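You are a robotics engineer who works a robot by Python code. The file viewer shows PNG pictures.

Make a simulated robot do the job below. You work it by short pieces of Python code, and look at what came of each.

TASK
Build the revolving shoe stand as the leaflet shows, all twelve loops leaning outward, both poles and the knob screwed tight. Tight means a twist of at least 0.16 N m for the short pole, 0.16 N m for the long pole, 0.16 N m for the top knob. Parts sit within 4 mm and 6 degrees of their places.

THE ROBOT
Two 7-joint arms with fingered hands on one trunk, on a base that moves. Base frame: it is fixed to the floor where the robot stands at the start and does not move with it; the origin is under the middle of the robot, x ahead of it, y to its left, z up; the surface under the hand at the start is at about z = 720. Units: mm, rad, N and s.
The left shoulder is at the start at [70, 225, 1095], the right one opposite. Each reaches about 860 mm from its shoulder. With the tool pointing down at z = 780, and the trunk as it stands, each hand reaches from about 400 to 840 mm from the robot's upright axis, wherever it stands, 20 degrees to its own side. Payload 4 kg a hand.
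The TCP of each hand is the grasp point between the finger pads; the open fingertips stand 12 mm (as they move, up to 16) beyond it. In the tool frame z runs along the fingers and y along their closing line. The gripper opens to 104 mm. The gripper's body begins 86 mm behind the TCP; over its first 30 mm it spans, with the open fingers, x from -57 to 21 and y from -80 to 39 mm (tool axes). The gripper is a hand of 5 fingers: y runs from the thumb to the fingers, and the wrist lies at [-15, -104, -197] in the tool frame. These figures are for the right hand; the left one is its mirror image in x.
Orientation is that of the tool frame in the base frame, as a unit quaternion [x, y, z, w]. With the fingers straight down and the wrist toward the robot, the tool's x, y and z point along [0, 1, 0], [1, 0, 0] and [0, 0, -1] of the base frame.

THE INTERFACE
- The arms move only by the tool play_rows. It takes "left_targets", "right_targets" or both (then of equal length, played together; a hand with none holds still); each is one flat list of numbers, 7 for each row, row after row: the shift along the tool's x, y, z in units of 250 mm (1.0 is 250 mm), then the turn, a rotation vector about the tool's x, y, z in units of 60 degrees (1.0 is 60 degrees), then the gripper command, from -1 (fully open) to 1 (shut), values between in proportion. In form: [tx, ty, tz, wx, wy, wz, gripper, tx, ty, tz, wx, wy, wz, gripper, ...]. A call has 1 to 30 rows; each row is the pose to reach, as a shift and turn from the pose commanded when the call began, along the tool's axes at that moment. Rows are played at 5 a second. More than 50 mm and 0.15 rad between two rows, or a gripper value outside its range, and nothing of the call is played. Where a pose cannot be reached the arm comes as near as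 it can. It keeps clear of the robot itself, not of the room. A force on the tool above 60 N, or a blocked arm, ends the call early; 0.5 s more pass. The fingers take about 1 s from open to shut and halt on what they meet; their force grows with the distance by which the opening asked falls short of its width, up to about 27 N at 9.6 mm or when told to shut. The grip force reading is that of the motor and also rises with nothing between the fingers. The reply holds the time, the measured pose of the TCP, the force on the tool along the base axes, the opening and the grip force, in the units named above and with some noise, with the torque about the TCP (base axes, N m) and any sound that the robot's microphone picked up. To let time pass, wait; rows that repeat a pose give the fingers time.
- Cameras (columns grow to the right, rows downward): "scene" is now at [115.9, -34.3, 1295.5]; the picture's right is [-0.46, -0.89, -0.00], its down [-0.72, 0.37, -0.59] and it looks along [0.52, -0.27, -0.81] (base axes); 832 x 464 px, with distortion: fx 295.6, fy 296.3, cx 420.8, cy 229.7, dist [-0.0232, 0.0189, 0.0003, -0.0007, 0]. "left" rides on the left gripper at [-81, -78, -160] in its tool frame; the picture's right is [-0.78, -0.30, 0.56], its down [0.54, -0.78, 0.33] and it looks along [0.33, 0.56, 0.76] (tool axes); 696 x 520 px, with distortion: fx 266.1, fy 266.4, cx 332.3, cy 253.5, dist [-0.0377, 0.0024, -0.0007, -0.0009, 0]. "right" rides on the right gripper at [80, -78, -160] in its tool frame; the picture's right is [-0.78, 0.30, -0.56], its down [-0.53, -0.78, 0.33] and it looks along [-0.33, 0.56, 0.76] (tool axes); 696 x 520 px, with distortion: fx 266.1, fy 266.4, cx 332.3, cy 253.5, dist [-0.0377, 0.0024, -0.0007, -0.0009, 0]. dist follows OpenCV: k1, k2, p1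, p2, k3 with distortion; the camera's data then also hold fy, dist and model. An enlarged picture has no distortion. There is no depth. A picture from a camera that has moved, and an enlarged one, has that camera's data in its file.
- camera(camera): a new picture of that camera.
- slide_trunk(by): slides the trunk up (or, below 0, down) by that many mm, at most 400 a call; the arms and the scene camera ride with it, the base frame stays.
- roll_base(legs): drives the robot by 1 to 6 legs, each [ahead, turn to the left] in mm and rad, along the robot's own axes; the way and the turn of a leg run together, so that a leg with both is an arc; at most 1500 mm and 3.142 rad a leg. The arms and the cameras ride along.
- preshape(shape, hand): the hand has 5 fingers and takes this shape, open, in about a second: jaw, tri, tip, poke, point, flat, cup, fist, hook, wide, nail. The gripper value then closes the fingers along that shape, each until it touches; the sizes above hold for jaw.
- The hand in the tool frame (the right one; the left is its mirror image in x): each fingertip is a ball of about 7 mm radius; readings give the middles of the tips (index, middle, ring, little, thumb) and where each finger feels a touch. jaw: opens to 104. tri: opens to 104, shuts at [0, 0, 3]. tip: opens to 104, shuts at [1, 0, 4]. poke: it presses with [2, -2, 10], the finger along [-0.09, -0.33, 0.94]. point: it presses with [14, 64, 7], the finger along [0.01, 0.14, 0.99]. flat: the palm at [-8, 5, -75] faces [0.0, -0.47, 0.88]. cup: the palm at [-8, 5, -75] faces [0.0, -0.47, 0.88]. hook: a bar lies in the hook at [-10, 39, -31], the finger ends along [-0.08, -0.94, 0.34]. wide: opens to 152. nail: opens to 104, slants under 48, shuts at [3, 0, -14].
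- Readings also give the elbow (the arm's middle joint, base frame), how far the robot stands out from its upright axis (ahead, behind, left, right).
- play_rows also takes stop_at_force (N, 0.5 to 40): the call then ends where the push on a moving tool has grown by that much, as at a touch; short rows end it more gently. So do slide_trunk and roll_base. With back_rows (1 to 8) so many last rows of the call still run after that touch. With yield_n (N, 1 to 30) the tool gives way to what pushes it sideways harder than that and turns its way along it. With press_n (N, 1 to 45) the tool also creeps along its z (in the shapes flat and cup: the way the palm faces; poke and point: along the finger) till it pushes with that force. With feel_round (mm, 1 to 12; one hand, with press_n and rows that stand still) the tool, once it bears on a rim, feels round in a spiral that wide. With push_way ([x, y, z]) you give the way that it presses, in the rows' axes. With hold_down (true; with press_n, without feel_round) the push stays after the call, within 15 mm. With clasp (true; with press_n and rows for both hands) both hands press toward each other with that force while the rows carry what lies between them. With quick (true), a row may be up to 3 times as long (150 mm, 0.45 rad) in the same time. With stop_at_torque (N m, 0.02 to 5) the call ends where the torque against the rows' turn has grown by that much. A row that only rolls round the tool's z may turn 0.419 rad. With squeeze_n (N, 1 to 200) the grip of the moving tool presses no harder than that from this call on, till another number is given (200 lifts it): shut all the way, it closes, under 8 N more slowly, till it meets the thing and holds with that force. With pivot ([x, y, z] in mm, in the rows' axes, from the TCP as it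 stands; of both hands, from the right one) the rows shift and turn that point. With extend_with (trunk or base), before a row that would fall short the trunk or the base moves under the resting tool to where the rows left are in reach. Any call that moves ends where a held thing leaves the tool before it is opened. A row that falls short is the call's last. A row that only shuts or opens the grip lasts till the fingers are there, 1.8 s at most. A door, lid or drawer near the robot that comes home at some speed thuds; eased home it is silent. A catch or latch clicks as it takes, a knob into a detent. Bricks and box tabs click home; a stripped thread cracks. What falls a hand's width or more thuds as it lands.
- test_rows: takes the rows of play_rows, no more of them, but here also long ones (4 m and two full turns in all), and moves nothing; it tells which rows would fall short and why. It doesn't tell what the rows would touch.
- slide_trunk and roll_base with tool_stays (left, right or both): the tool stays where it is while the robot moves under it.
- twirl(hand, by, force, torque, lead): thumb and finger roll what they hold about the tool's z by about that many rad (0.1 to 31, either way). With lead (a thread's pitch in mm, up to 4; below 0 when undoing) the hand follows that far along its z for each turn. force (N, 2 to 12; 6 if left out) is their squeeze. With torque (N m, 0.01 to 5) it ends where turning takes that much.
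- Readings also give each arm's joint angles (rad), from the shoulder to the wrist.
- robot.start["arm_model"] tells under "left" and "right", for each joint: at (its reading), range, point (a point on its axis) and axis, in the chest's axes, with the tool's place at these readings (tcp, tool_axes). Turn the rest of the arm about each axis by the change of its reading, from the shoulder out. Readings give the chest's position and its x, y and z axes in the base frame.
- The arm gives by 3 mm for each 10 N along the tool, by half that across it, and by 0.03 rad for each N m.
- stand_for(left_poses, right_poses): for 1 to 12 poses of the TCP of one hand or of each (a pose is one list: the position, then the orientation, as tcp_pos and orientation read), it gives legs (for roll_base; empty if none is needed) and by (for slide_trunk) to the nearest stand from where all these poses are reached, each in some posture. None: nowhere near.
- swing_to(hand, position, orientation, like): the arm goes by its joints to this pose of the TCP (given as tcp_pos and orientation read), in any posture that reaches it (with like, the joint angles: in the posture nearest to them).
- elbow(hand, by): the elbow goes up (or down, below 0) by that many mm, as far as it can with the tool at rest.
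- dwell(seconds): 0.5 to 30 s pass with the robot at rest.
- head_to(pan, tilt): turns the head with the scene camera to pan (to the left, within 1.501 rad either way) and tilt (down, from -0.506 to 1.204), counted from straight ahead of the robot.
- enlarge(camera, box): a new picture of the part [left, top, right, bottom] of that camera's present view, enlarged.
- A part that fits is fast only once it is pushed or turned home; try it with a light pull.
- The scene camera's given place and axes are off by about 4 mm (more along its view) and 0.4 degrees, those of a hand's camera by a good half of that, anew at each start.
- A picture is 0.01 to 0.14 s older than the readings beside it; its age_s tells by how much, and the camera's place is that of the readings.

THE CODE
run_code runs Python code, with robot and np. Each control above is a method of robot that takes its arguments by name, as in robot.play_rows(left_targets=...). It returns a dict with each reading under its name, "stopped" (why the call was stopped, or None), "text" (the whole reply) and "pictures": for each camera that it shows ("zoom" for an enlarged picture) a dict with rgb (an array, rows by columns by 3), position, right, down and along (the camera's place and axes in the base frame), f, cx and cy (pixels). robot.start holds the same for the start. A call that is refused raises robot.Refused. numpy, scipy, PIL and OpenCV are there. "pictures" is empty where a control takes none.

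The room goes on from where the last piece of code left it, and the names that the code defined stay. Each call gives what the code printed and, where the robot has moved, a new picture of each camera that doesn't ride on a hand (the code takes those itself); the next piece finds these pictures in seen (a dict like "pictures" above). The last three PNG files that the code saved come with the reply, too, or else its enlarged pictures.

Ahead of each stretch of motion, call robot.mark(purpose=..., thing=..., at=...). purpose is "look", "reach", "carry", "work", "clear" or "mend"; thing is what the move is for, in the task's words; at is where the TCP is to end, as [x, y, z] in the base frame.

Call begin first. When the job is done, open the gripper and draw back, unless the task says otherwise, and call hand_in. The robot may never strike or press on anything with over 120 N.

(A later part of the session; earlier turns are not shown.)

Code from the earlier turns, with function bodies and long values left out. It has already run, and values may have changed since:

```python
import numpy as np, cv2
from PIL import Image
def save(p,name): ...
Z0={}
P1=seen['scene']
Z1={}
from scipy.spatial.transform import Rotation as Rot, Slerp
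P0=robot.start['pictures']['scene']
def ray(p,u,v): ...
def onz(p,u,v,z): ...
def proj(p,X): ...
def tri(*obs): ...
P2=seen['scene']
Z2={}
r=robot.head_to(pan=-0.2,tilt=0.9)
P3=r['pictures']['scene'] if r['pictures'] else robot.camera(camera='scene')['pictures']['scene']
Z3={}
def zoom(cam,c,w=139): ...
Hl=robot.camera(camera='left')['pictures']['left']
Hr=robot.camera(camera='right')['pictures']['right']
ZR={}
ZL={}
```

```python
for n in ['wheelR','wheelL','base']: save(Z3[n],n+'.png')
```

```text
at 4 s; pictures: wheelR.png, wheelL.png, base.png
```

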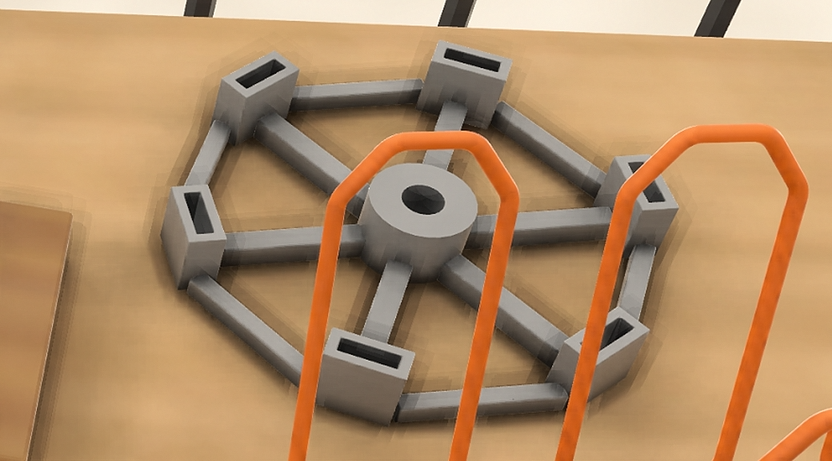

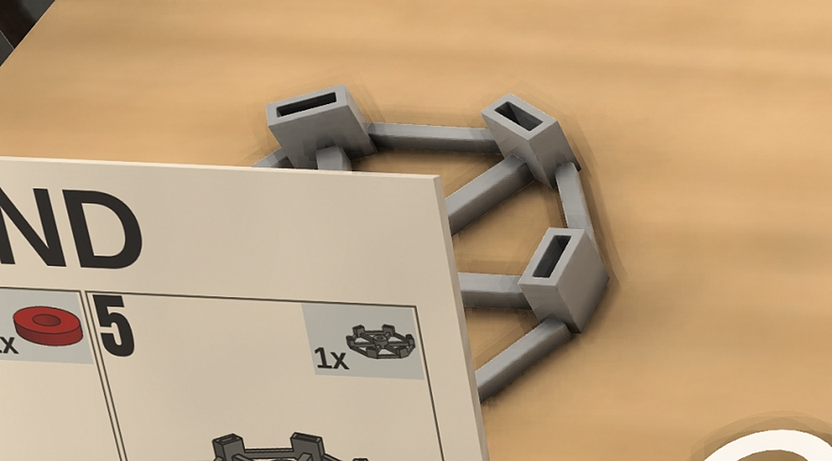

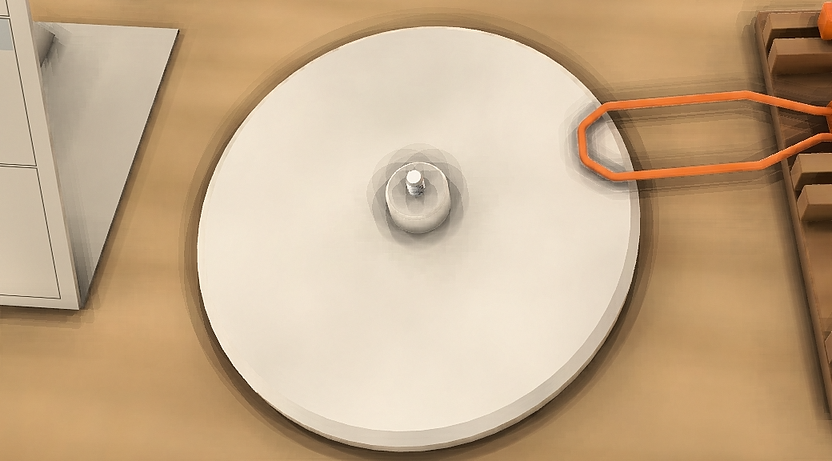

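```python
save(ZR['tray'],'a.png'); save(ZR['wheel'],'b.png'); save(Z0['lying'],'c.png')
```

```text
at 4 s; pictures: a.png, b.png, c.png
```

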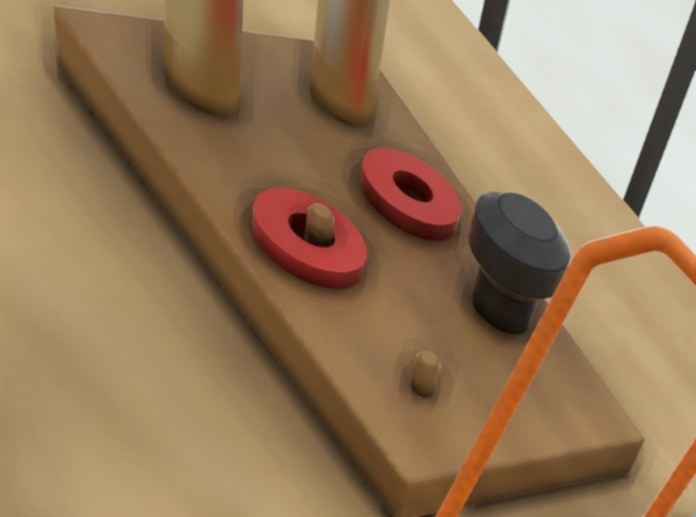

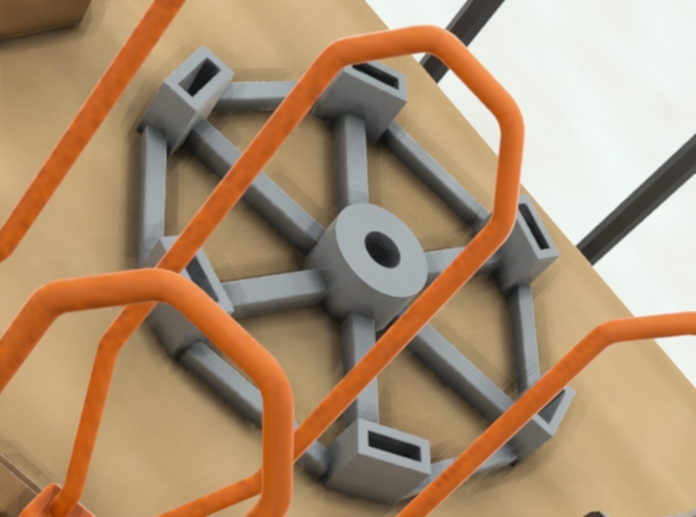

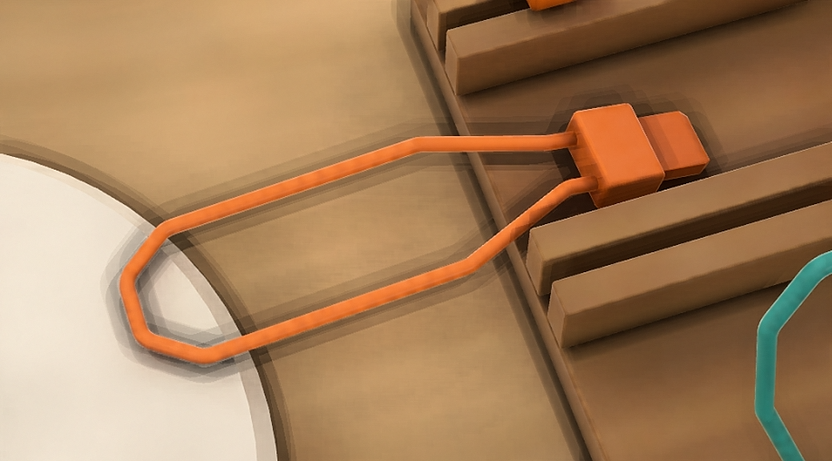

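```python
from scipy.optimize import least_squares
def tag(p,c): p['cam']=c; return p
for D in (Z0,Z1,Z2,Z3):
    for p in D.values(): tag(p,'scene')
for p in (P0,P1,P2,P3): tag(p,'scene')
for p in list(ZL.values())+[Hl]: tag(p,'left')
for p in list(ZR.values())+[Hr]: tag(p,'right')
CAL={c:np.zeros(6) for c in ('scene','left','right')}   # shift (cam axes, mm), rot (cam axes, rad)
def cor(p,cal=None):
    e=(cal or CAL)[p['cam']]
    A=np.stack([p['right'],p['down'],p['along']],1)
    u,s,vt=np.linalg.svd(A);A=u@vt
    B=A@Rot.from_rotvec(e[3:]).as_matrix()
    q=dict(p); q['position']=np.array(p['position'])+A@e[:3]; q['right'],q['down'],q['along']=B.T
    return q
OBS={
'shorttop':[(Z0['tray'],151,119),(Z1['tray'],349,143),(Z3['tray'],222,90),(ZL['tray'],94,285),(ZL['long'],482,458)],
'knob':[(Z0['tray'],474,117),(Z1['tray'],493,251),(Z3['tray'],522,146),(ZL['tray'],400,148),(ZR['tray'],528,217)],
'washA':[(Z0['tray'],357,196),(Z1['tray'],402,239),(Z3['tray'],390,201),(ZL['tray'],294,219),(ZR['tray'],413,186)],
'pegB':[(Z0['tray'],393,278),(Z1['tray'],389,290),(Z3['tray'],409,289),(ZL['tray'],346,323),(ZR['tray'],320,210)],
'pegF':[(Z0['tray'],559,273),(Z1['tray'],477,353),(Z3['tray'],571,316),(ZL['tray'],528,305),(ZR['tray'],427,357)],
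'trayFL':[(Z0['tray'],133,376),(Z1['tray'],229,250),(Z3['tray'],144,328),(ZR['tray'],55,7)],
'trayBR':[(Z0['tray'],652,147),(Z1['tray'],585,330),(Z3['tray'],691,209),(ZL['tray'],601,97),(ZR['tray'],644,438)],
'whub':[(Z3['wheelR'],423,200),(Z0['wheelR'],404,191),(ZL['wheel'],500,222),(ZR['wheel'],382,249)],
'ws0':[(Z3['wheelR'],471,58),(Z0['wheelR'],424,54),(ZL['wheel'],476,18),(ZR['wheel'],376,76)],
'ws1':[(Z3['wheelR'],260,72),(Z0['wheelR'],238,102),(ZL['wheel'],202,174),(ZR['wheel'],202,76)],
'ws2':[(Z3['wheelR'],199,212),(Z0['wheelR'],206,242),(ZL['wheel'],205,362)],
'ws3':[(Z3['wheelR'],369,352),(Z0['wheelR'],384,341),(ZL['wheel'],531,455)],
'ws4':[(Z0['wheelR'],590,283),(ZR['wheel'],394,445)],
'ly_a':[(Z3['lying'],402,165),(Z0['lying'],415,145),(ZL['ly'],495,261),(ZR['ly'],462,272)],
'ly_b':[(Z3['lying'],430,306),(Z0['lying'],470,266),(ZL['ly'],636,469),(ZR['ly'],343,343)],
'ly_c':[(Z3['lying'],119,189),(Z0['lying'],166,228),(ZL['ly'],181,283),(ZR['ly'],236,104)],
'ly_d':[(Z3['lying'],70,235),(Z0['lying'],128,282),(ZL['ly'],155,327),(ZR['ly'],146,86)],
'ly_e':[(Z3['lying'],75,294),(Z0['lying'],141,339),(ZL['ly'],187,407),(ZR['ly'],77,108)],
'ly_f':[(Z3['lying'],133,331),(Z0['lying'],204,355),(ZL['ly'],262,458),(ZR['ly'],82,160)],
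'stud':[(Z3['boss'],410,187),(Z1['base'],426,177)],
'ring':[(Z3['ring'],418,211),(Z1['leaf'],594,250)],
}
def bundle(OBS,extra=None):
    names=list(OBS); X0=np.array([tri(*OBS[n])[0] for n in names])
    def f(x):
        cal={c:x[6*i:6*i+6] for i,c in enumerate(('scene','left','right'))}
        X=x[18:].reshape(-1,3); r=[]
        cache={}
        for n,P in zip(names,X):
            for p,u,v in OBS[n]:
                if id(p) not in cache: cache[id(p)]=cor(p,cal)
                q=cache[id(p)]
                d=np.linalg.norm(P-q['position'])
                r+=list((proj(q,P)-[u,v])/q['f']*d/0.4)
        for c,s,a in (('scene',3,0.005),('left',1.6,0.003),('right',1.6,0.003)):
            r+=list(cal[c][:3]/s)+list(cal[c][3:]/a)
        if extra: r+=list(extra(dict(zip(names,X)),cal))
        return np.array(r)
    s=least_squares(f,np.r_[np.zeros(18),X0.ravel()],loss='soft_l1',x_scale=np.r_[[1,1,1,.002,.002,.002]*3,np.ones(X0.size)])
    cal={c:s.x[6*i:6*i+6] for i,c in enumerate(('scene','left','right'))}
    return cal,dict(zip(names,s.x[18:].reshape(-1,3)))
CAL,PT=bundle(OBS)
for c in CAL: print(c,CAL[c][:3],np.degrees(CAL[c][3:]))
def tric(*obs): return tri(*[(cor(p),u,v) for p,u,v in obs])
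for n in OBS: print(n,*tric(*OBS[n]))
```

```text
scene [ 0.81  0.34 -2.57] [-0.06 -0.17 -0.37]
left [ 2.3   3.93 -1.84] [-0.31 -0.   -0.03]
right [-2.96  0.07 -1.87] [-0.02 -0.04  0.14]
shorttop [648.42 -45.74 853.95] [0.18 0.31 0.31 0.03 0.16]
knob [ 662.87 -171.36  789.42] [1.1  3.42 1.03 1.23 1.07]
washA [ 678.47 -117.19  753.63] [0.15 0.51 0.3  0.06 0.14]
pegB [ 616.96 -113.58  761.34] [0.32 0.2  0.06 0.17 0.35]
pegF [ 588.08 -176.83  761.55] [0.43 0.43 0.7  0.39 0.41]
trayFL [628.31  -1.25 743.42] [2.1  7.81 3.25 2.54]
trayBR [ 655.67 -250.83  745.97] [0.63 1.   0.4  0.21 0.19]
whub [ 636.13 -386.19  746.54] [0.44 0.51 0.1  0.4 ]
ws0 [ 632.09 -367.4   825.96] [12.16 15.24 26.48 27.08]
ws1 [ 669.34 -317.84  780.75] [11.39 11.62 24.09 44.61]
ws2 [ 644.66 -297.45  748.06] [0.31 0.3  0.02]
ws3 [ 563.69 -334.57  747.74] [0.3  0.14 0.16]
ws4 [ 552.51 -422.59  750.46] [0.41 0.41]
ly_a [ 410.98 -197.02  750.21] [0.62 0.87 0.41 0.51]
ly_b [ 363.68 -190.95  750.56] [0.31 0.15 0.02 0.16]
ly_c [ 422.94 -111.22  744.45] [0.18 0.44 0.54 0.3 ]
ly_d [411.8  -93.34 741.95] [0.31 0.17 0.89 0.85]
ly_e [390.79 -90.   743.64] [0.38 0.69 0.36 0.13]
ly_f [ 375.73 -104.31  745.1 ] [0.23 0.28 0.15 0.07]
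stud [376.36   9.26 788.32] [0.13 0.13]
ring [612.03 171.33 746.08] [0.62 0.62]
at 4 s; pictures: none, as the robot has not moved
```

```python
OBS['ws0']=[(Z3['wheelR'],471,58),(Z0['wheelR'],424,54),(ZL['wheel'],476,18),(ZR['wheel'],534,225)]
OBS['ws1']=[(Z3['wheelR'],260,72),(Z0['wheelR'],238,102),(ZL['wheel'],202,174),(ZR['wheel'],376,76)]
OBS['ws2']=[(Z3['wheelR'],199,212),(Z0['wheelR'],206,242),(ZL['wheel'],205,362),(ZR['wheel'],202,76)]
OBS['trayFL']=[(Z0['tray'],133,376),(Z3['tray'],144,328),(ZR['tray'],55,7)]
OBS['knob']=[(Z0['tray'],474,117),(Z3['tray'],522,146),(ZL['tray'],400,148),(ZR['tray'],528,217)]
CAL,PT=bundle(OBS)
for c in CAL: print(c,CAL[c][:3],np.degrees(CAL[c][3:]))
for n in OBS: print(n,*tric(*OBS[n]))
def onzc(p,u,v,z): return onz(cor(p),u,v,z)
def projc(p,X): return proj(cor(p),X)
```

```text
scene [ 0.93 -0.48 -4.  ] [ 0.05 -0.16 -0.33]
left [ 1.27  0.17 -0.66] [-0.26  0.05 -0.11]
right [-0.42  0.82  0.1 ] [ 0.05 -0.02  0.23]
shorttop [653.47 -46.34 852.9 ] [0.15 0.25 0.35 0.17 0.02]
knob [ 667.2  -173.64  789.66] [0.12 0.4  0.37 0.09]
washA [ 684.12 -118.45  751.52] [0.11 0.31 0.23 0.17 0.13]
pegB [ 622.1  -114.79  759.16] [0.46 0.42 0.05 0.22 0.34]
pegF [ 593.   -178.6   759.23] [0.62 0.71 0.71 0.34 0.46]
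trayFL [636.36  -1.48 742.19] [0.58 0.58 0.01]
trayBR [ 661.27 -253.31  743.54] [0.39 0.64 0.33 0.1  0.05]
whub [ 641.6  -389.98  744.15] [0.54 0.39 0.17 0.09]
ws0 [ 715.32 -442.42  745.97] [0.19 0.23 0.15 0.13]
ws1 [ 724.87 -353.53  744.27] [0.49 0.19 0.43 0.31]
ws2 [ 650.53 -300.66  745.65] [0.42 0.28 0.23 0.57]
ws3 [ 568.67 -338.09  745.02] [0.21 0.07 0.14]
ws4 [ 556.28 -426.1   748.86] [0.17 0.17]
ly_a [ 414.29 -198.93  747.73] [0.56 0.83 0.33 0.43]
ly_b [ 366.56 -192.78  748.05] [0.25 0.16 0.12 0.13]
ly_c [ 426.39 -112.38  741.95] [0.28 0.51 0.53 0.3 ]
ly_d [415.16 -94.35 739.43] [0.41 0.23 0.94 0.89]
ly_e [393.97 -90.97 741.1 ] [0.28 0.65 0.39 0.19]
ly_f [ 378.77 -105.4   742.55] [0.32 0.3  0.12 0.03]
stud [379.75   9.26 785.09] [0.18 0.18]
ring [618.68 173.12 742.2 ] [0.61 0.61]
at 4 s; pictures: none, as the robot has not moved
```

```python
from scipy.ndimage import map_coordinates, gaussian_filter
def circpts(c,r,z,n=72,a0=0,a1=2*np.pi):
    a=np.linspace(a0,a1,n,endpoint=False); return np.stack([c[0]+r*np.cos(a),c[1]+r*np.sin(a),np.full(n,z)],1)
def fitc(P):
    P=np.array(P)[:,:2]
    c0=P.mean(0); r0=np.linalg.norm(P-c0,axis=1).mean()
    s=least_squares(lambda x:np.linalg.norm(P-x[:2],axis=1)-x[2],[*c0,r0],loss='soft_l1',f_scale=0.15)
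    return s.x, np.median(np.abs(s.fun))
def edgecirc(p,c,r,z,w=1.5,a0=0,a1=2*np.pi,it=3,n=72,ret=False):
    q=cor(p); im=gaussian_filter(p['rgb'].astype(float),(0.8,0.8,0)); H,W=im.shape[:2]
    for k in range(it):
        ts=np.linspace(-w,w,41); out=[]
        for a in np.linspace(a0,a1,n,endpoint=False):
            X=np.stack([c[0]+(r+ts)*np.cos(a),c[1]+(r+ts)*np.sin(a),np.full(len(ts),z)],1)
            uv=proj(q,X)
            if uv.min()<1 or uv[:,0].max()>W-2 or uv[:,1].max()>H-2: continue
            v=np.stack([map_coordinates(im[...,j],[uv[:,1],uv[:,0]],order=1) for j in range(3)],1)
            g=np.linalg.norm(np.gradient(v,axis=0),axis=1); i=g.argmax()
            if 0<i<len(ts)-1: out.append(X[i])
        x,res=fitc(out); c=x[:2]; r=x[2]; w=max(w*0.7,0.6)
    return (x,res,len(out)) if not ret else (x,res,out)
def overlay(p,items,name,scale=1):
    im=p['rgb'].copy(); q=cor(p)
    if scale!=1: im=cv2.resize(im,None,fx=scale,fy=scale,interpolation=cv2.INTER_CUBIC)
    for X in items:
        uv=(np.atleast_2d(proj(q,X))+0.5)*scale-0.5
        if len(uv)==1: cv2.drawMarker(im,tuple(int(round(t)) for t in uv[0]),(0,0,255),cv2.MARKER_CROSS,8,1)
        else: cv2.polylines(im,[np.round(uv*16).astype(np.int32)],False,(0,0,255),1,cv2.LINE_AA,4)
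    Image.fromarray(im).save(name)
def C(c,r,z): return circpts(c,r,z,73,0,2*np.pi*73/72)
print('ring out',edgecirc(Z3['ring'],(618.7,173.1),30,740,w=3), 'in',edgecirc(Z3['ring'],(618.7,173.1),20,740,w=3))
for u,v in [(420,322),(480,298),(375,310)]: print(onzc(Z3['ring'],u,v,720))
print('washA',edgecirc(Z3['tray'],(684,-118.4),19,751.5,a0=-1.5,a1=1.5),edgecirc(Z3['tray'],(684,-118.4),7.5,751.5),edgecirc(ZL['tray'],(684,-118.4),7.5,751.5))
print('washB',edgecirc(Z3['tray'],(622,-114.8),19,751.5,w=2.5),edgecirc(ZL['tray'],(622,-114.8),19,751.5,w=2.5),edgecirc(ZL['tray'],(622,-114.8),7.5,751.5,a0=1.5,a1=4.7))
print('hub',edgecirc(Z3['wheelR'],(641.6,-390),7.5,744.5),edgecirc(Z3['wheelR'],(641.6,-390),20,744.5,w=2.5),edgecirc(ZL['wheel'],(641.6,-390),7.5,744.5))
for z in (730,735,740): print('base',z,edgecirc(Z3['base'],(380,9),125,z,w=8,a0=-1.2,a1=1.8),edgecirc(ZL['base'],(380,9),125,z,w=8,a0=-1.2,a1=1.2))
for z in (755,760,765): print('boss',z,edgecirc(Z3['boss'],(380,9),18,z,w=4,a0=-1.5,a1=1.5))
```

```text
ring out (array([620.44, 173.91,  27.84]), np.float64(0.05495070703326377), 72) in (array([620.43, 173.92,  18.38]), np.float64(0.060381883177095474), 72)
[593.98 177.87 720.  ]
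[599.67 160.69 720.  ]
[601.09 191.21 720.  ]
washA (array([ 683.78, -118.13,   19.85]), np.float64(0.07802097977766387), 72) (array([ 683.7 , -118.14,    8.26]), np.float64(0.07747019190114646), 72) (array([ 684.51, -118.31,    8.12]), np.float64(0.09075237619614551), 72)
washB (array([ 618.05, -113.75,   19.94]), np.float64(0.06887317504501844), 70) (array([ 618.86, -113.88,   19.98]), np.float64(0.06489929180426834), 72) (array([ 623.63, -114.65,    8.44]), np.float64(0.24127622077173072), 52)
hub (array([ 641.09, -389.96,    8.31]), np.float64(0.07196467279711971), 72) (array([ 641.14, -389.91,   20.99]), np.float64(0.12273590159203351), 72) (array([ 641.79, -389.67,    8.27]), np.float64(0.05181948552999405), 72)
base 730 (array([383.31,   9.01, 131.83]), np.float64(0.5142370690671498), 45) (array([383.53,  10.15, 132.91]), np.float64(0.19006508410232925), 72)
base 735 (array([384.34,   9.81, 129.84]), np.float64(0.035926512918436515), 72) (array([392.2 ,  13.65, 122.44]), np.float64(0.46742467668929066), 67)
base 740 (array([382.05,   9.6 , 128.66]), np.float64(0.03171437466339455), 72) (array([394.  ,  11.11, 120.79]), np.float64(0.49273525530973217), 66)
boss 755 (array([380.3 ,   9.93,  18.77]), np.float64(0.6483608021061436), 58)
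boss 760 (array([383.95,   9.65,  17.85]), np.float64(0.012193703989430205), 72)
boss 765 (array([381.54,   9.41,  17.68]), np.float64(0.012193738500251072), 72)
at 4 s; pictures: none, as the robot has not moved
```

```python
A=Z3['rackO'];B=ZR['o']
O1=[((150,259),(232,246)),((135,192),(243,166)),((155,36),(322,17)),((188,9),(360,7)),((230,8),(401,47)),((252,33),(402,100)),((223,188),(316,228)),((181,258),(259,263))]
O5=[((346,412),(229,452)),((340,347),(238,383)),((382,193),(331,249)),((423,162),(383,245)),((471,159),(426,285)),((490,192),(428,333)),((436,343),(322,445)),((379,411),(257,469))]
for nm,L in (('O1',O1),('O5',O5)):
    print(nm)
    for a,b in L: print(*tric((A,*a),(B,*b)))
A=Z3['rackT'];B=ZR['t']
T1=[((131,333),(84,141)),((117,278),(39,68)),((129,236),(30,19)),((169,204),(68,19)),((216,202),(139,63)),((239,229),(173,114)),((226,268),(165,143)),((166,333),(121,162))]
print('T1')
for a,b in T1: print(*tric((A,*a),(B,*b)))
```

```text
O1
[ 441.41 -261.62  786.02] [0. 0.]
[ 458.13 -249.02  830.09] [0.34 0.34]
[ 490.84 -253.06  912.11] [1.61 1.61]
[ 490.88 -266.4   928.36] [1.27 1.27]
[ 490.08 -288.85  926.94] [0.43 0.43]
[ 483.02 -301.55  912.33] [1.86 1.86]
[ 451.37 -296.76  831.21] [0.83 0.83]
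[ 439.36 -278.91  787.6 ] [1.41 1.41]
O5
[ 331.65 -326.31  784.4 ] [0.46 0.46]
[ 346.69 -312.77  829.93] [0.04 0.04]
[ 376.83 -316.32  912.61] [0.4 0.4]
[ 379.8  -331.03  927.97] [0.02 0.02]
[ 376.83 -352.3   928.14] [0.34 0.34]
[ 368.76 -364.24  913.41] [0.64 0.64]
[ 340.5  -360.51  829.58] [0.51 0.51]
[ 329.53 -342.84  785.24] [0.44 0.44]
T1
[ 242.92 -231.31  787.74] [0.08 0.08]
[ 257.18 -217.72  829.6 ] [0.1 0.1]
[ 265.76 -217.92  858.71] [0.73 0.73]
[ 268.76 -232.5   876.31] [0.46 0.46]
[ 266.43 -253.94  873.78] [0.63 0.63]
[ 258.58 -267.27  857.12] [0.65 0.65]
[ 250.57 -266.04  833.54] [0.21 0.21]
[ 240.2  -247.37  788.07] [0.48 0.48]
at 4 s; pictures: none, as the robot has not moved
```

```python
print('leaf TR',*tric((Z3['wheelL'],441,177),(Z0['wheelL'],354,200),(Z1['leaf'],579,127)))
print('leaf BR',onzc(Z3['base'],79,309,721),'plate BR',onzc(Z3['base'],179,29,723),onzc(ZL['ring'],460,459,723))
print('leaf BL',onzc(Z3['m'],279,188,721))
for nm,a,b in (('s0',(307,102),(222,157)),('s1',(519,113),(475,119)),('s2',(552,257),(550,259))):
    print(nm,onzc(Z3['wheelL'],*a,745),onzc(Z0['wheelL'],*b,745))
print('table',[onzc(P3,u,v,720) for u,v in [(206,152),(603,167),(709,385),(10,378),(600,412),(300,399)]])
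print('long top',*tric((ZL['long'],146,56),(P2,607,145)))
q=cor(ZL['long'])
# long pole axis from its foot
for u,v in [(585,410)]: print('long foot',onzc(ZL['long'],u,v,743), onzc(Z3['tray'],281,190,743), onzc(ZL['tray'],197,236,743))
print('short foot',onzc(Z3['tray'],242,284,743), onzc(ZL['tray'],203,343,743))
print('rail end',*tric((P3,675,62),(P0,555,23),(Hr,560,178)))
print('wall/floor',onzc(P3,690,215,0),onzc(P3,832,112,950),onzc(P3,700,210,950), onzc(P0,715,0,950), onzc(P0,600,170,950))
Z3['wall']=robot.enlarge(camera='scene',box=[560,60,832,420])['pictures']['zoom']; save(Z3['wall'],'a.png')
save(robot.enlarge(camera='scene',box=[600,170,790,300])['pictures']['zoom'],'b.png')
save(robot.enlarge(camera='right',box=[270,180,560,420])['pictures']['zoom'],'c.png')
```

```text
leaf TR [512.77 168.18 983.89] [0.32 0.18 0.46]
leaf BR [367.43 208.55 721.  ] plate BR [551.25 157.82 723.  ] [552.03 156.05 723.  ]
leaf BL [473.67 618.08 721.  ]
s0 [863.52 367.08 745.  ] [861.21 366.23 745.  ]
s1 [839.58 280.12 745.  ] [839.4  280.69 745.  ]
s2 [749.76 257.58 745.  ] [751.24 257.98 745.  ]
table [array([1016.  ,  506.09,  720.  ]), array([ 707.16, -697.56,  720.  ]), array([ 131.96, -540.92,  720.  ]), array([388.27, 664.61, 720.  ]), array([ 130.09, -328.3 ,  720.  ]), array([248.17, 172.1 , 720.  ])]
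long top [ 654.95  -76.84 1022.23] [29.7 29.7]
long foot [709.51 -71.23 743.  ] [709.37 -71.97 743.  ] [710.56 -69.09 743.  ]
short foot [654.02 -46.41 743.  ] [654.99 -46.5  743.  ]
rail end [ 746.52 -757.67  997.75] [3.75 4.08 0.44]
wall/floor [  938.73 -1798.45     0.  ] [ 542.26 -996.59  950.  ] [ 349.32 -521.18  950.  ] [  739.21 -1452.53   950.  ] [ 314.27 -485.24  950.  ]
at 4 s; pictures: a.png, b.png, c.png
```

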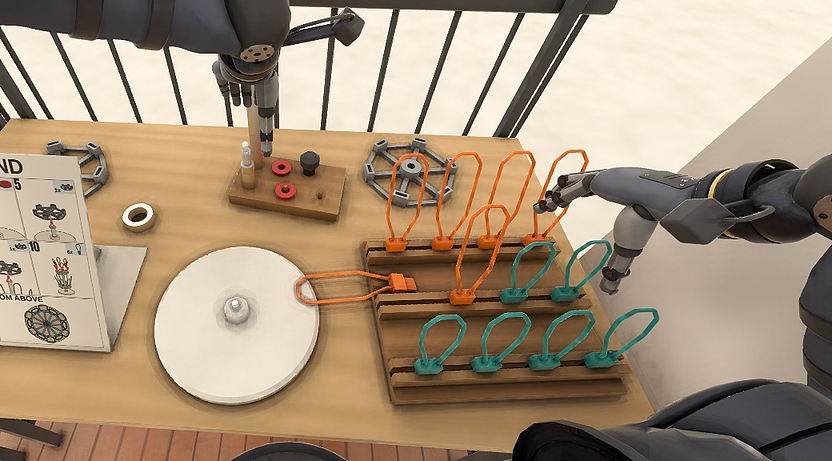

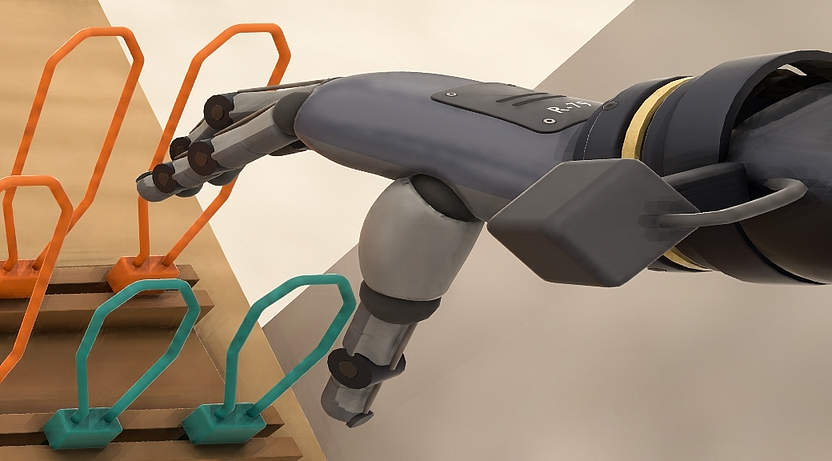

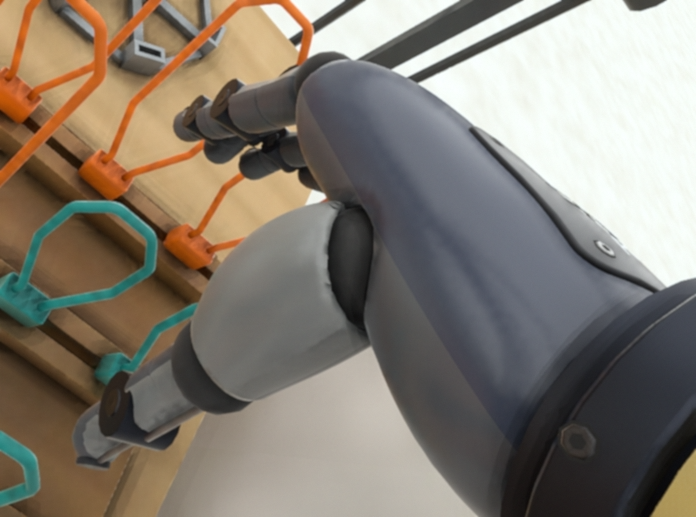

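```python
AM=robot.start['arm_model']
ST=dict(r)   # latest readings
def upd(r):
    global ST
    for k,v in r.items():
        if k not in('pictures',): ST[k]=v
    return r
def chest(st=None):
    st=st or ST
    return np.array(st['chest position'],float), np.array(st['chest axes'],float).T
def fk(hand,q,ch=None):
    m=AM[hand]; R=np.eye(3); t=np.zeros(3); pts=[]; axs=[]
    for i in range(7):
        p=np.array(m['point'][i]); a=np.array(m['axis'][i]); a=a/np.linalg.norm(a)
        pts.append(R@p+t); axs.append(R@a)
        Ri=Rot.from_rotvec(a*(q[i]-m['at'][i])).as_matrix()
        t=R@(p-Ri@p)+t; R=R@Ri
    P=R@np.array(m['tcp'])+t; Rt=R@np.array(m['tool_axes']).T
    cp,cR=ch or chest()
    return cR@P+cp, cR@Rt, np.array(pts)@cR.T+cp, np.array(axs)@cR.T
for h in('left','right'):
    P,R,pts,ax=fk(h,ST[h+'_joint angles']); print(h,P,ST[h+'_tcp_pos'],pts[3],ST[h+'_elbow'],R.round(3).tolist())
def ik(hand,P,R,q0,ch=None,it=200,pull=0.0,qref=None):
    q=np.array(q0,float); rg=np.array(AM[hand]['range']); lo,hi=rg[:,0]+0.03,rg[:,1]-0.03
    for k in range(it):
        p,Rc,pts,ax=fk(hand,q,ch)
        e=np.r_[(P-p)/300,Rot.from_matrix(R@Rc.T).as_rotvec()]
        if np.abs(e).max()<2e-4 and (pull==0 or k>40): break
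        J=np.r_[np.cross(ax,p-pts).T/300,ax.T]
        W=np.ones(7)
        for _ in range(2):
            Jw=J*W; Jp=(Jw.T@np.linalg.inv(Jw@Jw.T+1e-4*np.eye(6)))*W[:,None]
            dq=Jp@e
            if pull: dq+=W*((np.eye(7)-Jp@J)@(pull*(np.array(qref)-q)))
            bad=((q<=lo)&(dq<0))|((q>=hi)&(dq>0))
            if not bad.any(): break
            W[bad]=0
        dq*=min(1,0.25/np.abs(dq).max()); q=np.clip(q+dq,lo,hi)
    p,Rc,pts,ax=fk(hand,q,ch)
    return q,np.linalg.norm(P-p),np.linalg.norm(Rot.from_matrix(R@Rc.T).as_rotvec()),pts
RN=np.array([[0,1,0],[1,0,0],[0,0,-1.]]).T
def Rz(d): return Rot.from_euler('z',d,degrees=True).as_matrix()
def ori(yaw,lean=0,pitch=0):
    # yaw: direction of tool y (thumb->fingers) from +X; lean: about tool y; pitch: about tool x
    return Rz(yaw)@RN@Rot.from_euler('y',lean,degrees=True).as_matrix()@Rot.from_euler('x',pitch,degrees=True).as_matrix()
print(ori(0,20)[:,2],ori(0,0,20)[:,2])
print(ST['chest position'],ST['robot x, y, heading'])
```

```text
left [578.1  -66.51 951.31] [577.4, -65.8, 950.2] [ 358.6   215.7  1256.66] [358.0, 216.1, 1256.8] [[-0.001, 1.0, -0.001], [1.0, 0.001, 0.001], [0.001, -0.001, -1.0]]
right [ 310.51 -409.8   925.56] [310.1, -410.1, 925.1] [   2.28 -479.06  894.46] [0.0, -480.2, 893.8] [[0.001, 1.0, 0.001], [1.0, -0.001, 0.0], [0.0, 0.001, -1.0]]
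[ 0.    0.34 -0.94] [-0.34  0.   -0.94]
[0.9, 0.0, 1094.3] [-1.7, 0.7, -0.004]
at 4 s; pictures: none, as the robot has not moved
```

```python
from scipy.spatial import cKDTree
def seg(a,b,step=6):
    a=np.array(a,float);b=np.array(b,float);n=max(2,int(np.linalg.norm(b-a)/step)+1)
    return a+np.linspace(0,1,n)[:,None]*(b-a)
def quad(a,b,d,step=10):
    a,b,d=map(lambda v:np.array(v,float),(a,b,d))
    return np.vstack([seg(p,p+d-a,step) for p in seg(a,b,step)])
OB={}
OB['leaflet']=quad((367.4,208.5,721),(473.7,618,721),(512.8,168.2,984))
OB['longpole']=seg((710,-71,743),(710,-71,990))
OB['shortpole']=seg((654,-46.4,743),(654,-46.4,853))
RKn=np.array([np.cos(np.radians(-7.8)),np.sin(np.radians(-7.8)),0]); RKt=np.array([-RKn[1],RKn[0],0]); UP=np.array([0,0,1.])
def loopverts(top,n,kind,lean=18.3):
    # top: centre of the block's top face; n: lean direction
    t=np.cross(UP,n); d=UP*np.cos(np.radians(lean))+n*np.sin(np.radians(lean))
    prof={'O':[(8.3,0),(24,47),(24,134.5),(11,151)],'T':[(8.3,0),(24,47),(24,75.5),(11,92)]}[kind]
    return np.array([top+t*a+d*b for a,b in prof]+[top-t*a+d*b for a,b in prof[::-1]])
def poly(V,step=5): return np.vstack([seg(V[i],V[i+1],step) for i in range(len(V)-1)])
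LP={}
for nm,n,t in [('O1',472.9,-208),('O2',472.9,-288),('O3',472.9,-368),('O4',472.9,-448),('O5',372.8,-287),('T5',372.8,-367),('T6',372.8,-447),('T1',271.6,-205),('T2',271.6,-285),('T3',271.6,-365),('T4',271.6,-445)]:
    LP[nm]=RKn*n+RKt*t+UP*786; OB[nm]=poly(loopverts(LP[nm],RKn,nm[0]))
OB['rail']=seg((746,-758,998),(1075,520,998),10)
def handsph(hand,w=104):
    S=[]
    def add(a,b,r,nm): S.extend([(*p,r,nm) for p in seg(a,b,8)])
    add((-15,-104,-197),(-15,-104,-197),48,0); add((-15,-90,-178),(-15,-62,-140),40,0)
    for x in(-41,-18,5):
        add((x,-55,-128),(x,22,-88),16,1)
    add((0,-55,-100),(0,-50-w/10,-65),20,2); add((0,-50-w/10,-65),(0,-w/2-8,2),10,2)
    for x,z in((6,3),(-11,4),(-28,0),(-43,-19)):
        add((x,25,-82),(x,32+w/4,z-45),10,3); add((x,32+w/4,z-45),(x,w/2+7,z),8,3)
    add((80,-78,-160),(90,-95,-183),24,4); add((90,-95,-183),(20,-95,-190),10,4)
    S=np.array(S)
    if hand=='left': S[:,0]*=-1
    return S
def clear(hand,P,R,pts=None,w=104,skip=(),verbose=False):
    S=handsph(hand,w); X=S[:,:3]@R.T+P; rad=S[:,3]; lab=[['wrist','body','thumb','finger','cam'][int(i)] for i in S[:,4]]
    if pts is not None:
        fa=seg(pts[3],pts[5],15); ua=seg(pts[1],pts[3],15)
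        X=np.vstack([X,fa,ua]); rad=np.r_[rad,np.linspace(58,45,len(fa)),np.full(len(ua),62)]; lab+=['fore']*len(fa)+['upper']*len(ua)
    out=[]
    for k,v in OB.items():
        if k in skip: continue
        d=cKDTree(v).query(X)[0]-rad-(12 if 'pole' in k else 25 if k=='rail' else 3); i=d.argmin(); out.append((round(float(d[i])),k,lab[i]))
    return sorted(out)[:3]
RING=np.array([620.6,174,731])
q0=ST['left_joint angles']
for yaw in(20,40,60,80):
    for lean in(0,-15,-30,15,30):
        R=ori(yaw,lean); q,e,er,pts=ik('left',RING+[0,0,8],R,q0)
        print(yaw,lean,round(e,1),round(er,3),q,pts[3].round(),clear('left',RING+[0,0,8],R,pts,w=80))
```

```text
20 0 0.0 0.0 [ 1.82  0.34 -2.49  1.58 -2.16  0.83 -1.14] [ 380.  323. 1156.] [(-43, 'leaflet', 'fore'), (114, 'shortpole', 'cam'), (160, 'longpole', 'cam')]
20 -15 0.1 0.0 [ 1.77  0.53 -2.42  1.66 -2.44  0.69 -0.93] [ 360.  380. 1136.] [(-43, 'leaflet', 'fore'), (160, 'shortpole', 'cam'), (202, 'longpole', 'cam')]
20 -30 0.0 0.0 [ 1.62  0.72 -2.27  1.68 -2.77  0.55 -0.73] [ 329.  432. 1094.] [(-46, 'leaflet', 'wrist'), (196, 'shortpole', 'thumb'), (238, 'longpole', 'finger')]
20 15 0.0 0.0 [ 1.8   0.17 -2.52  1.45 -1.94  1.   -1.36] [ 393.  270. 1154.] [(-25, 'leaflet', 'fore'), (70, 'shortpole', 'cam'), (122, 'longpole', 'cam')]
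20 30 0.0 0.0 [ 1.74  0.02 -2.53  1.27 -1.81  1.19 -1.57] [ 399.  221. 1133.] [(1, 'leaflet', 'fore'), (35, 'shortpole', 'cam'), (96, 'longpole', 'cam')]
40 0 0.0 0.0 [ 1.8   0.24 -2.48  1.49 -1.94  1.01 -0.96] [ 390.  291. 1152.] [(-33, 'leaflet', 'fore'), (87, 'shortpole', 'cam'), (119, 'longpole', 'cam')]
40 -15 0.0 0.0 [ 1.79  0.39 -2.46  1.65 -2.29  0.91 -0.64] [ 377.  340. 1146.] [(-42, 'leaflet', 'fore'), (134, 'shortpole', 'cam'), (170, 'longpole', 'cam')]
40 -30 0.0 0.0 [ 1.69  0.57 -2.37  1.74 -2.69  0.88 -0.36] [ 356.  391. 1113.] [(-46, 'leaflet', 'wrist'), (179, 'shortpole', 'cam'), (220, 'longpole', 'cam')]
40 15 0.0 0.0 [ 1.75  0.09 -2.49  1.27 -1.71  1.18 -1.27] [ 398.  244. 1137.] [(-14, 'leaflet', 'fore'), (36, 'shortpole', 'cam'), (75, 'longpole', 'cam')]
40 30 0.0 0.0 [ 1.65 -0.06 -2.52  0.98 -1.57  1.37 -1.56] [ 400.  195. 1103.] [(-6, 'shortpole', 'cam'), (4, 'leaflet', 'fore'), (40, 'longpole', 'cam')]
60 0 0.0 0.0 [ 1.76  0.16 -2.45  1.34 -1.73  1.18 -0.83] [ 396.  264. 1139.] [(-23, 'leaflet', 'fore'), (80, 'shortpole', 'cam'), (96, 'longpole', 'cam')]
60 -15 0.0 0.0 [ 1.77  0.27 -2.45  1.55 -2.05  1.09 -0.45] [ 389.  300. 1144.] [(-27, 'leaflet', 'fore'), (117, 'shortpole', 'cam'), (140, 'longpole', 'cam')]
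60 -30 0.0 0.0 [ 1.71  0.39 -2.42  1.7  -2.44  1.12 -0.11] [ 380.  338. 1123.] [(-25, 'leaflet', 'fore'), (153, 'shortpole', 'cam'), (189, 'longpole', 'cam')]
60 15 0.0 0.0 [ 1.67  0.03 -2.46  1.04 -1.52  1.36 -1.19] [ 401.  223. 1113.] [(-10, 'leaflet', 'fore'), (53, 'shortpole', 'cam'), (62, 'longpole', 'cam')]
60 30 0.0 0.0 [ 1.5  -0.14 -2.5   0.56 -1.41  1.58 -1.59] [ 394.  167. 1054.] [(2, 'leaflet', 'fore'), (43, 'longpole', 'cam'), (49, 'shortpole', 'cam')]
80 0 0.0 0.0 [ 1.69  0.08 -2.42  1.13 -1.53  1.35 -0.72] [ 400.  240. 1120.] [(-15, 'leaflet', 'fore'), (100, 'shortpole', 'cam'), (101, 'longpole', 'cam')]
80 -15 0.0 0.0 [ 1.74  0.16 -2.43  1.39 -1.8   1.25 -0.32] [ 397.  265. 1133.] [(-17, 'leaflet', 'fore'), (112, 'shortpole', 'cam'), (123, 'longpole', 'cam')]
80 -30 0.0 0.0 [ 1.7   0.23 -2.42  1.56 -2.13  1.28  0.05] [ 394.  286. 1123.] [(-9, 'leaflet', 'fore'), (133, 'shortpole', 'cam'), (159, 'longpole', 'cam')]
80 15 0.0 0.0 [ 1.57 -0.04 -2.43  0.74 -1.35  1.54 -1.12] [ 400.  200. 1080.] [(-13, 'leaflet', 'fore'), (78, 'shortpole', 'wrist'), (94, 'longpole', 'wrist')]
80 30 24.7 0.025 [ 1.42 -0.17 -2.45  0.31 -1.3   1.79 -1.49] [ 388.  157. 1031.] [(-2, 'leaflet', 'fore'), (66, 'shortpole', 'wrist'), (70, 'longpole', 'wrist')]
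at 4 s; pictures: none, as the robot has not moved
```

```python
def mkch(x=0,y=0,h=0,dz=0): return np.array([x,y,1094.5+dz]),Rz(h)
def nullsweep(hand,P,R,q0,ch=None,n=14,step=0.2):
    q,e,er,pts=ik(hand,P,R,q0,ch)
    if e>1 or er>0.01: return []
    out=[(q,pts)]
    for sg in(1,-1):
        qq=q.copy(); prev=None
        for k in range(n):
            p,Rc,pp,ax=fk(hand,qq,ch); J=np.r_[np.cross(ax,p-pp).T/300,ax.T]
            v=np.linalg.svd(J)[2][-1]
            if prev is None: v=v*sg*np.sign(v[2]+1e-9)
            elif v@prev<0: v=-v
            prev=v
            qn,e,er,pp=ik(hand,P,R,qq+v*step,ch,it=15)
            if e>1 or er>0.01 or np.linalg.norm(qn-qq)<step*0.4: break
            qq=qn; out.append((qq,pp)) if sg==1 else out.insert(0,(qq,pp))
    return out
def marg(hand,q):
    rg=np.array(AM[hand]['range']); return np.minimum(q-rg[:,0],rg[:,1]-q).min()
qr=np.array([1.0,0.3,1.0,1.2,1.0,-1.0,1.0])
for yaw in(45,60,75,90):
    for lean in(0,-12,12):
        R=ori(yaw,lean); q,e,er,pts=ik('right',RING+[0,0,8],R,qr)
        print(yaw,lean,round(e,1),round(er,3),q,pts[3].round(),clear('right',RING+[0,0,8],R,pts,w=80))
```

```text
45 0 0.0 0.0 [ 0.85 -0.37 -0.54  0.84  0.27 -1.09 -0.15] [310. -95. 906.] [(-14, 'leaflet', 'cam'), (65, 'T1', 'upper'), (126, 'shortpole', 'wrist')]
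45 -12 0.0 0.0 [ 0.82 -0.37 -0.69  0.9   0.1  -1.09 -0.05] [304. -93. 900.] [(-21, 'leaflet', 'cam'), (63, 'T1', 'upper'), (130, 'T2', 'upper')]
45 12 0.0 0.0 [ 0.89 -0.37 -0.4   0.73  0.45 -1.09 -0.24] [319. -98. 917.] [(15, 'leaflet', 'cam'), (69, 'T1', 'upper'), (88, 'shortpole', 'wrist')]
60 0 0.0 0.0 [ 0.92 -0.37 -0.49  0.72  0.48 -1.1  -0.5 ] [323. -96. 924.] [(15, 'leaflet', 'cam'), (74, 'T1', 'upper'), (105, 'shortpole', 'wrist')]
60 -12 0.0 0.0 [ 0.82 -0.37 -0.57  0.89  0.26 -1.08 -0.45] [304. -95. 899.] [(-1, 'leaflet', 'cam'), (62, 'T1', 'upper'), (129, 'T2', 'upper')]
60 12 0.0 0.0 [ 1.09 -0.37 -0.5   0.39  0.82 -1.05 -0.6 ] [349. -96. 970.] [(40, 'leaflet', 'cam'), (73, 'shortpole', 'wrist'), (98, 'longpole', 'wrist')]
75 0 0.0 0.0 [ 1.07 -0.37 -0.57  0.46  0.81 -1.08 -0.86] [346. -95. 965.] [(47, 'leaflet', 'cam'), (90, 'shortpole', 'wrist'), (98, 'T1', 'upper')]
75 -12 0.0 0.0 [ 0.86 -0.37 -0.5   0.8   0.45 -1.1  -0.81] [313. -96. 910.] [(36, 'leaflet', 'cam'), (67, 'T1', 'upper'), (114, 'shortpole', 'wrist')]
75 12 40.6 0.062 [ 1.23 -0.37 -0.58  0.11  1.06 -1.11 -0.97] [ 362.  -95. 1008.] [(45, 'shortpole', 'fore'), (65, 'longpole', 'fore'), (66, 'leaflet', 'cam')]
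90 0 10.4 0.024 [ 1.29 -0.37 -1.57  0.19  2.04 -1.02 -1.23] [ 360.  -86. 1012.] [(76, 'leaflet', 'cam'), (84, 'shortpole', 'wrist'), (99, 'longpole', 'wrist')]
90 -12 133.2 1.035 [ 1.05 -0.37  2.54  0.09 -1.23 -0.54  2.97] [ 332. -116.  924.] [(26, 'shortpole', 'fore'), (63, 'T1', 'upper'), (70, 'leaflet', 'cam')]
90 12 72.0 0.119 [ 1.26 -0.37 -0.28  0.06  0.77 -1.26 -1.18] [ 367. -100. 1019.] [(41, 'shortpole', 'fore'), (50, 'longpole', 'fore'), (89, 'leaflet', 'cam')]
at 4 s; pictures: none, as the robot has not moved
```

```python
WL=np.array([774,344.5,742])
def best(hand,P,R,ch,seeds,w=80,skip=()):
    res=[]
    for s in seeds:
        sw=nullsweep(hand,P,R,s,ch,n=8,step=0.25)
        for q,pts in sw:
            c=clear(hand,P,R,pts,w,skip)[0]; res.append((min(c[0],60)+min(marg(hand,q),0.3)*100,c,q,pts[3]))
        if sw: break
    return max(res,key=lambda t:t[0]) if res else None
seedsL=[np.array(ST['left_joint angles']),np.array([1.3,0.9,-1.6,1.2,-1.8,1.0,-1.0]),np.array([1.0,0.6,-0.5,1.2,-1.0,1.0,-1.0])]
import time;t0=time.time()
for h in(-35,-45):
  for nm,P in(('ring',RING+[0,0,8]),('wheel',WL)):
    for yaw,lean in((0,0),(20,0),(40,0),(60,0),(20,15),(40,15),(60,15)):
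        b=best('left',P,ori(yaw,lean),mkch(h=h),seedsL)
        print(h,nm,yaw,lean,None if b is None else (b[1],b[2],b[3].round()))
print(time.time()-t0)
```

```text
-35 ring 0 0 ((-46, 'leaflet', 'fore'), array([ 1.67,  1.65, -2.21,  2.04, -2.58,  0.9 , -1.66]), array([ 368.,  420., 1082.]))
-35 ring 20 0 ((-45, 'leaflet', 'fore'), array([ 1.63,  1.54, -2.18,  2.05, -2.55,  1.17, -1.29]), array([ 398.,  398., 1085.]))
-35 ring 40 0 ((-45, 'leaflet', 'fore'), array([ 1.61,  1.41, -2.15,  2.  , -2.41,  1.39, -0.98]), array([ 428.,  370., 1086.]))
-35 ring 60 0 ((-46, 'leaflet', 'fore'), array([ 1.63,  1.3 , -2.16,  1.9 , -2.21,  1.53, -0.71]), array([ 452.,  341., 1089.]))
-35 ring 20 15 ((-45, 'leaflet', 'fore'), array([ 1.28,  1.39, -1.79,  1.98, -2.47,  1.46, -1.44]), array([ 432.,  364., 1068.]))
-35 ring 40 15 ((-33, 'leaflet', 'fore'), array([ 1.75,  1.22, -2.32,  1.86, -2.19,  1.5 , -1.1 ]), array([ 466.,  320., 1104.]))
-35 ring 60 15 ((-11, 'leaflet', 'fore'), array([ 1.74,  1.12, -2.32,  1.71, -1.94,  1.57, -0.9 ]), array([ 481.,  294., 1107.]))
-35 wheel 0 0 ((-42, 'leaflet', 'fore'), array([ 1.63,  1.54, -2.17,  1.2 , -1.65,  0.45, -2.7 ]), array([ 398.,  398., 1085.]))
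-35 wheel 20 0 ((-39, 'leaflet', 'fore'), array([ 1.63,  1.51, -2.16,  1.27, -2.07,  0.65, -2.01]), array([ 406.,  392., 1086.]))
-35 wheel 40 0 ((-29, 'leaflet', 'fore'), array([ 1.61,  1.43, -2.15,  1.26, -2.14,  0.89, -1.61]), array([ 424.,  374., 1086.]))
-35 wheel 60 0 ((-16, 'leaflet', 'fore'), array([ 1.59,  1.32, -2.14,  1.16, -2.06,  1.09, -1.35]), array([ 448.,  346., 1085.]))
-35 wheel 20 15 ((-26, 'leaflet', 'fore'), array([ 1.6 ,  1.4 , -2.15,  1.25, -2.2 ,  0.88, -1.98]), array([ 432.,  366., 1086.]))
-35 wheel 40 15 ((-5, 'leaflet', 'fore'), array([ 1.69,  1.24, -2.33,  1.12, -2.02,  1.04, -1.73]), array([ 462.,  327., 1095.]))
-35 wheel 60 15 ((3, 'leaflet', 'fore'), array([ 1.58,  1.1 , -2.29,  0.88, -1.82,  1.21, -1.6 ]), array([ 484.,  287., 1083.]))
-45 ring 0 0 ((-43, 'leaflet', 'fore'), array([ 1.85,  2.05, -2.29,  2.1 , -2.58,  0.93, -1.89]), array([ 330.,  413., 1043.]))
-45 ring 20 0 ((-43, 'leaflet', 'fore'), array([ 0.93,  1.8 , -1.62,  2.12, -2.6 ,  1.05, -1.17]), array([ 407.,  372., 1127.]))
-45 ring 40 0 ((-44, 'leaflet', 'fore'), array([ 1.33,  1.71, -1.91,  2.08, -2.47,  1.35, -0.99]), array([ 422.,  362., 1094.]))
-45 ring 60 0 ((-44, 'leaflet', 'fore'), array([ 0.59,  1.61, -1.15,  1.99, -2.26,  1.51, -0.72]), array([ 449.,  337., 1094.]))
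-45 ring 20 15 ((-44, 'leaflet', 'fore'), array([ 0.57,  1.66, -1.2 ,  2.06, -2.47,  1.34, -1.34]), array([ 442.,  343., 1108.]))
-45 ring 40 15 ((-42, 'leaflet', 'fore'), array([ 1.64,  1.56, -2.18,  1.95, -2.3 ,  1.56, -1.16]), array([ 457.,  328., 1084.]))
-45 ring 60 15 ((-22, 'leaflet', 'fore'), array([ 1.64,  1.47, -2.17,  1.82, -2.07,  1.65, -0.94]), array([ 475.,  305., 1087.]))
-45 wheel 0 0 ((-28, 'leaflet', 'fore'), array([ 0.96,  1.76, -1.71,  1.22, -1.36,  0.3 , -2.86]), array([ 415.,  367., 1116.]))
-45 wheel 20 0 ((-22, 'leaflet', 'fore'), array([ 0.79,  1.75, -1.53,  1.31, -1.98,  0.48, -1.94]), array([ 422.,  361., 1122.]))
-45 wheel 40 0 ((-17, 'leaflet', 'fore'), array([ 0.82,  1.69, -1.48,  1.31, -2.1 ,  0.78, -1.58]), array([ 432.,  353., 1109.]))
-45 wheel 60 0 ((-11, 'leaflet', 'fore'), array([ 0.59,  1.61, -1.17,  1.23, -2.08,  1.05, -1.35]), array([ 449.,  336., 1093.]))
-45 wheel 20 15 ((-14, 'leaflet', 'fore'), array([ 0.63,  1.67, -1.29,  1.31, -2.17,  0.79, -1.94]), array([ 440.,  346., 1108.]))
-45 wheel 40 15 ((-12, 'leaflet', 'fore'), array([ 1.63,  1.56, -2.18,  1.2 , -2.14,  1.08, -1.77]), array([ 456.,  329., 1084.]))
-45 wheel 60 15 ((2, 'leaflet', 'fore'), array([ 1.53,  1.42, -2.14,  1.  , -1.95,  1.23, -1.59]), array([ 484.,  292., 1081.]))
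2.41859769821167
at 4 s; pictures: none, as the robot has not moved
```

```python
from scipy.optimize import brentq
def _rot(a,t):
    K=np.array([[0,-a[2],a[1]],[a[2],0,-a[0]],[-a[1],a[0],0]]); return np.eye(3)+np.sin(t)*K+(1-np.cos(t))*K@K
ZM={}
for h in('left','right'):
    P,R,pts,ax=fk(h,np.zeros(7),(np.zeros(3),np.eye(3))); ZM[h]=(P,R,pts,ax)
    print(h,P,R.round(2).tolist(),pts.round(1).tolist(),ax.round(3).tolist())
```

```text
left [  34.82  210.05 -860.29] [[0.0, 0.8, -0.6], [1.0, -0.0, -0.0], [-0.0, -0.6, -0.8]] [[69.9, 155.2, 0.0], [69.9, 225.2, -0.0], [69.9, 225.2, -99.0], [90.0, 225.1, -330.0], [70.0, 225.2, -429.2], [70.1, 225.1, -640.0], [70.1, 225.1, -695.0]] [[0.0, -1.0, 0.0], [1.0, 0.0, 0.0], [-0.0, 0.0, 1.0], [-0.0, -1.0, 0.0], [-0.0, 0.0, 1.0], [-0.0, -1.0, 0.0], [-0.0, 0.0, 1.0]]
right [  34.69 -210.1  -860.28] [[0.0, 0.8, -0.6], [1.0, -0.0, -0.0], [-0.0, -0.6, -0.8]] [[69.9, -154.8, 0.1], [69.9, -224.8, 0.1], [69.9, -224.9, -98.9], [89.9, -224.9, -329.9], [69.9, -225.0, -429.1], [69.9, -225.0, -639.9], [69.9, -225.0, -694.9]] [[0.0, -1.0, 0.0], [-1.0, 0.0, -0.0], [0.0, -0.0, -1.0], [0.0, -1.0, 0.0], [0.0, -0.0, -1.0], [-0.0, -1.0, 0.0], [0.0, -0.0, -1.0]]
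at 4 s; pictures: none, as the robot has not moved
```

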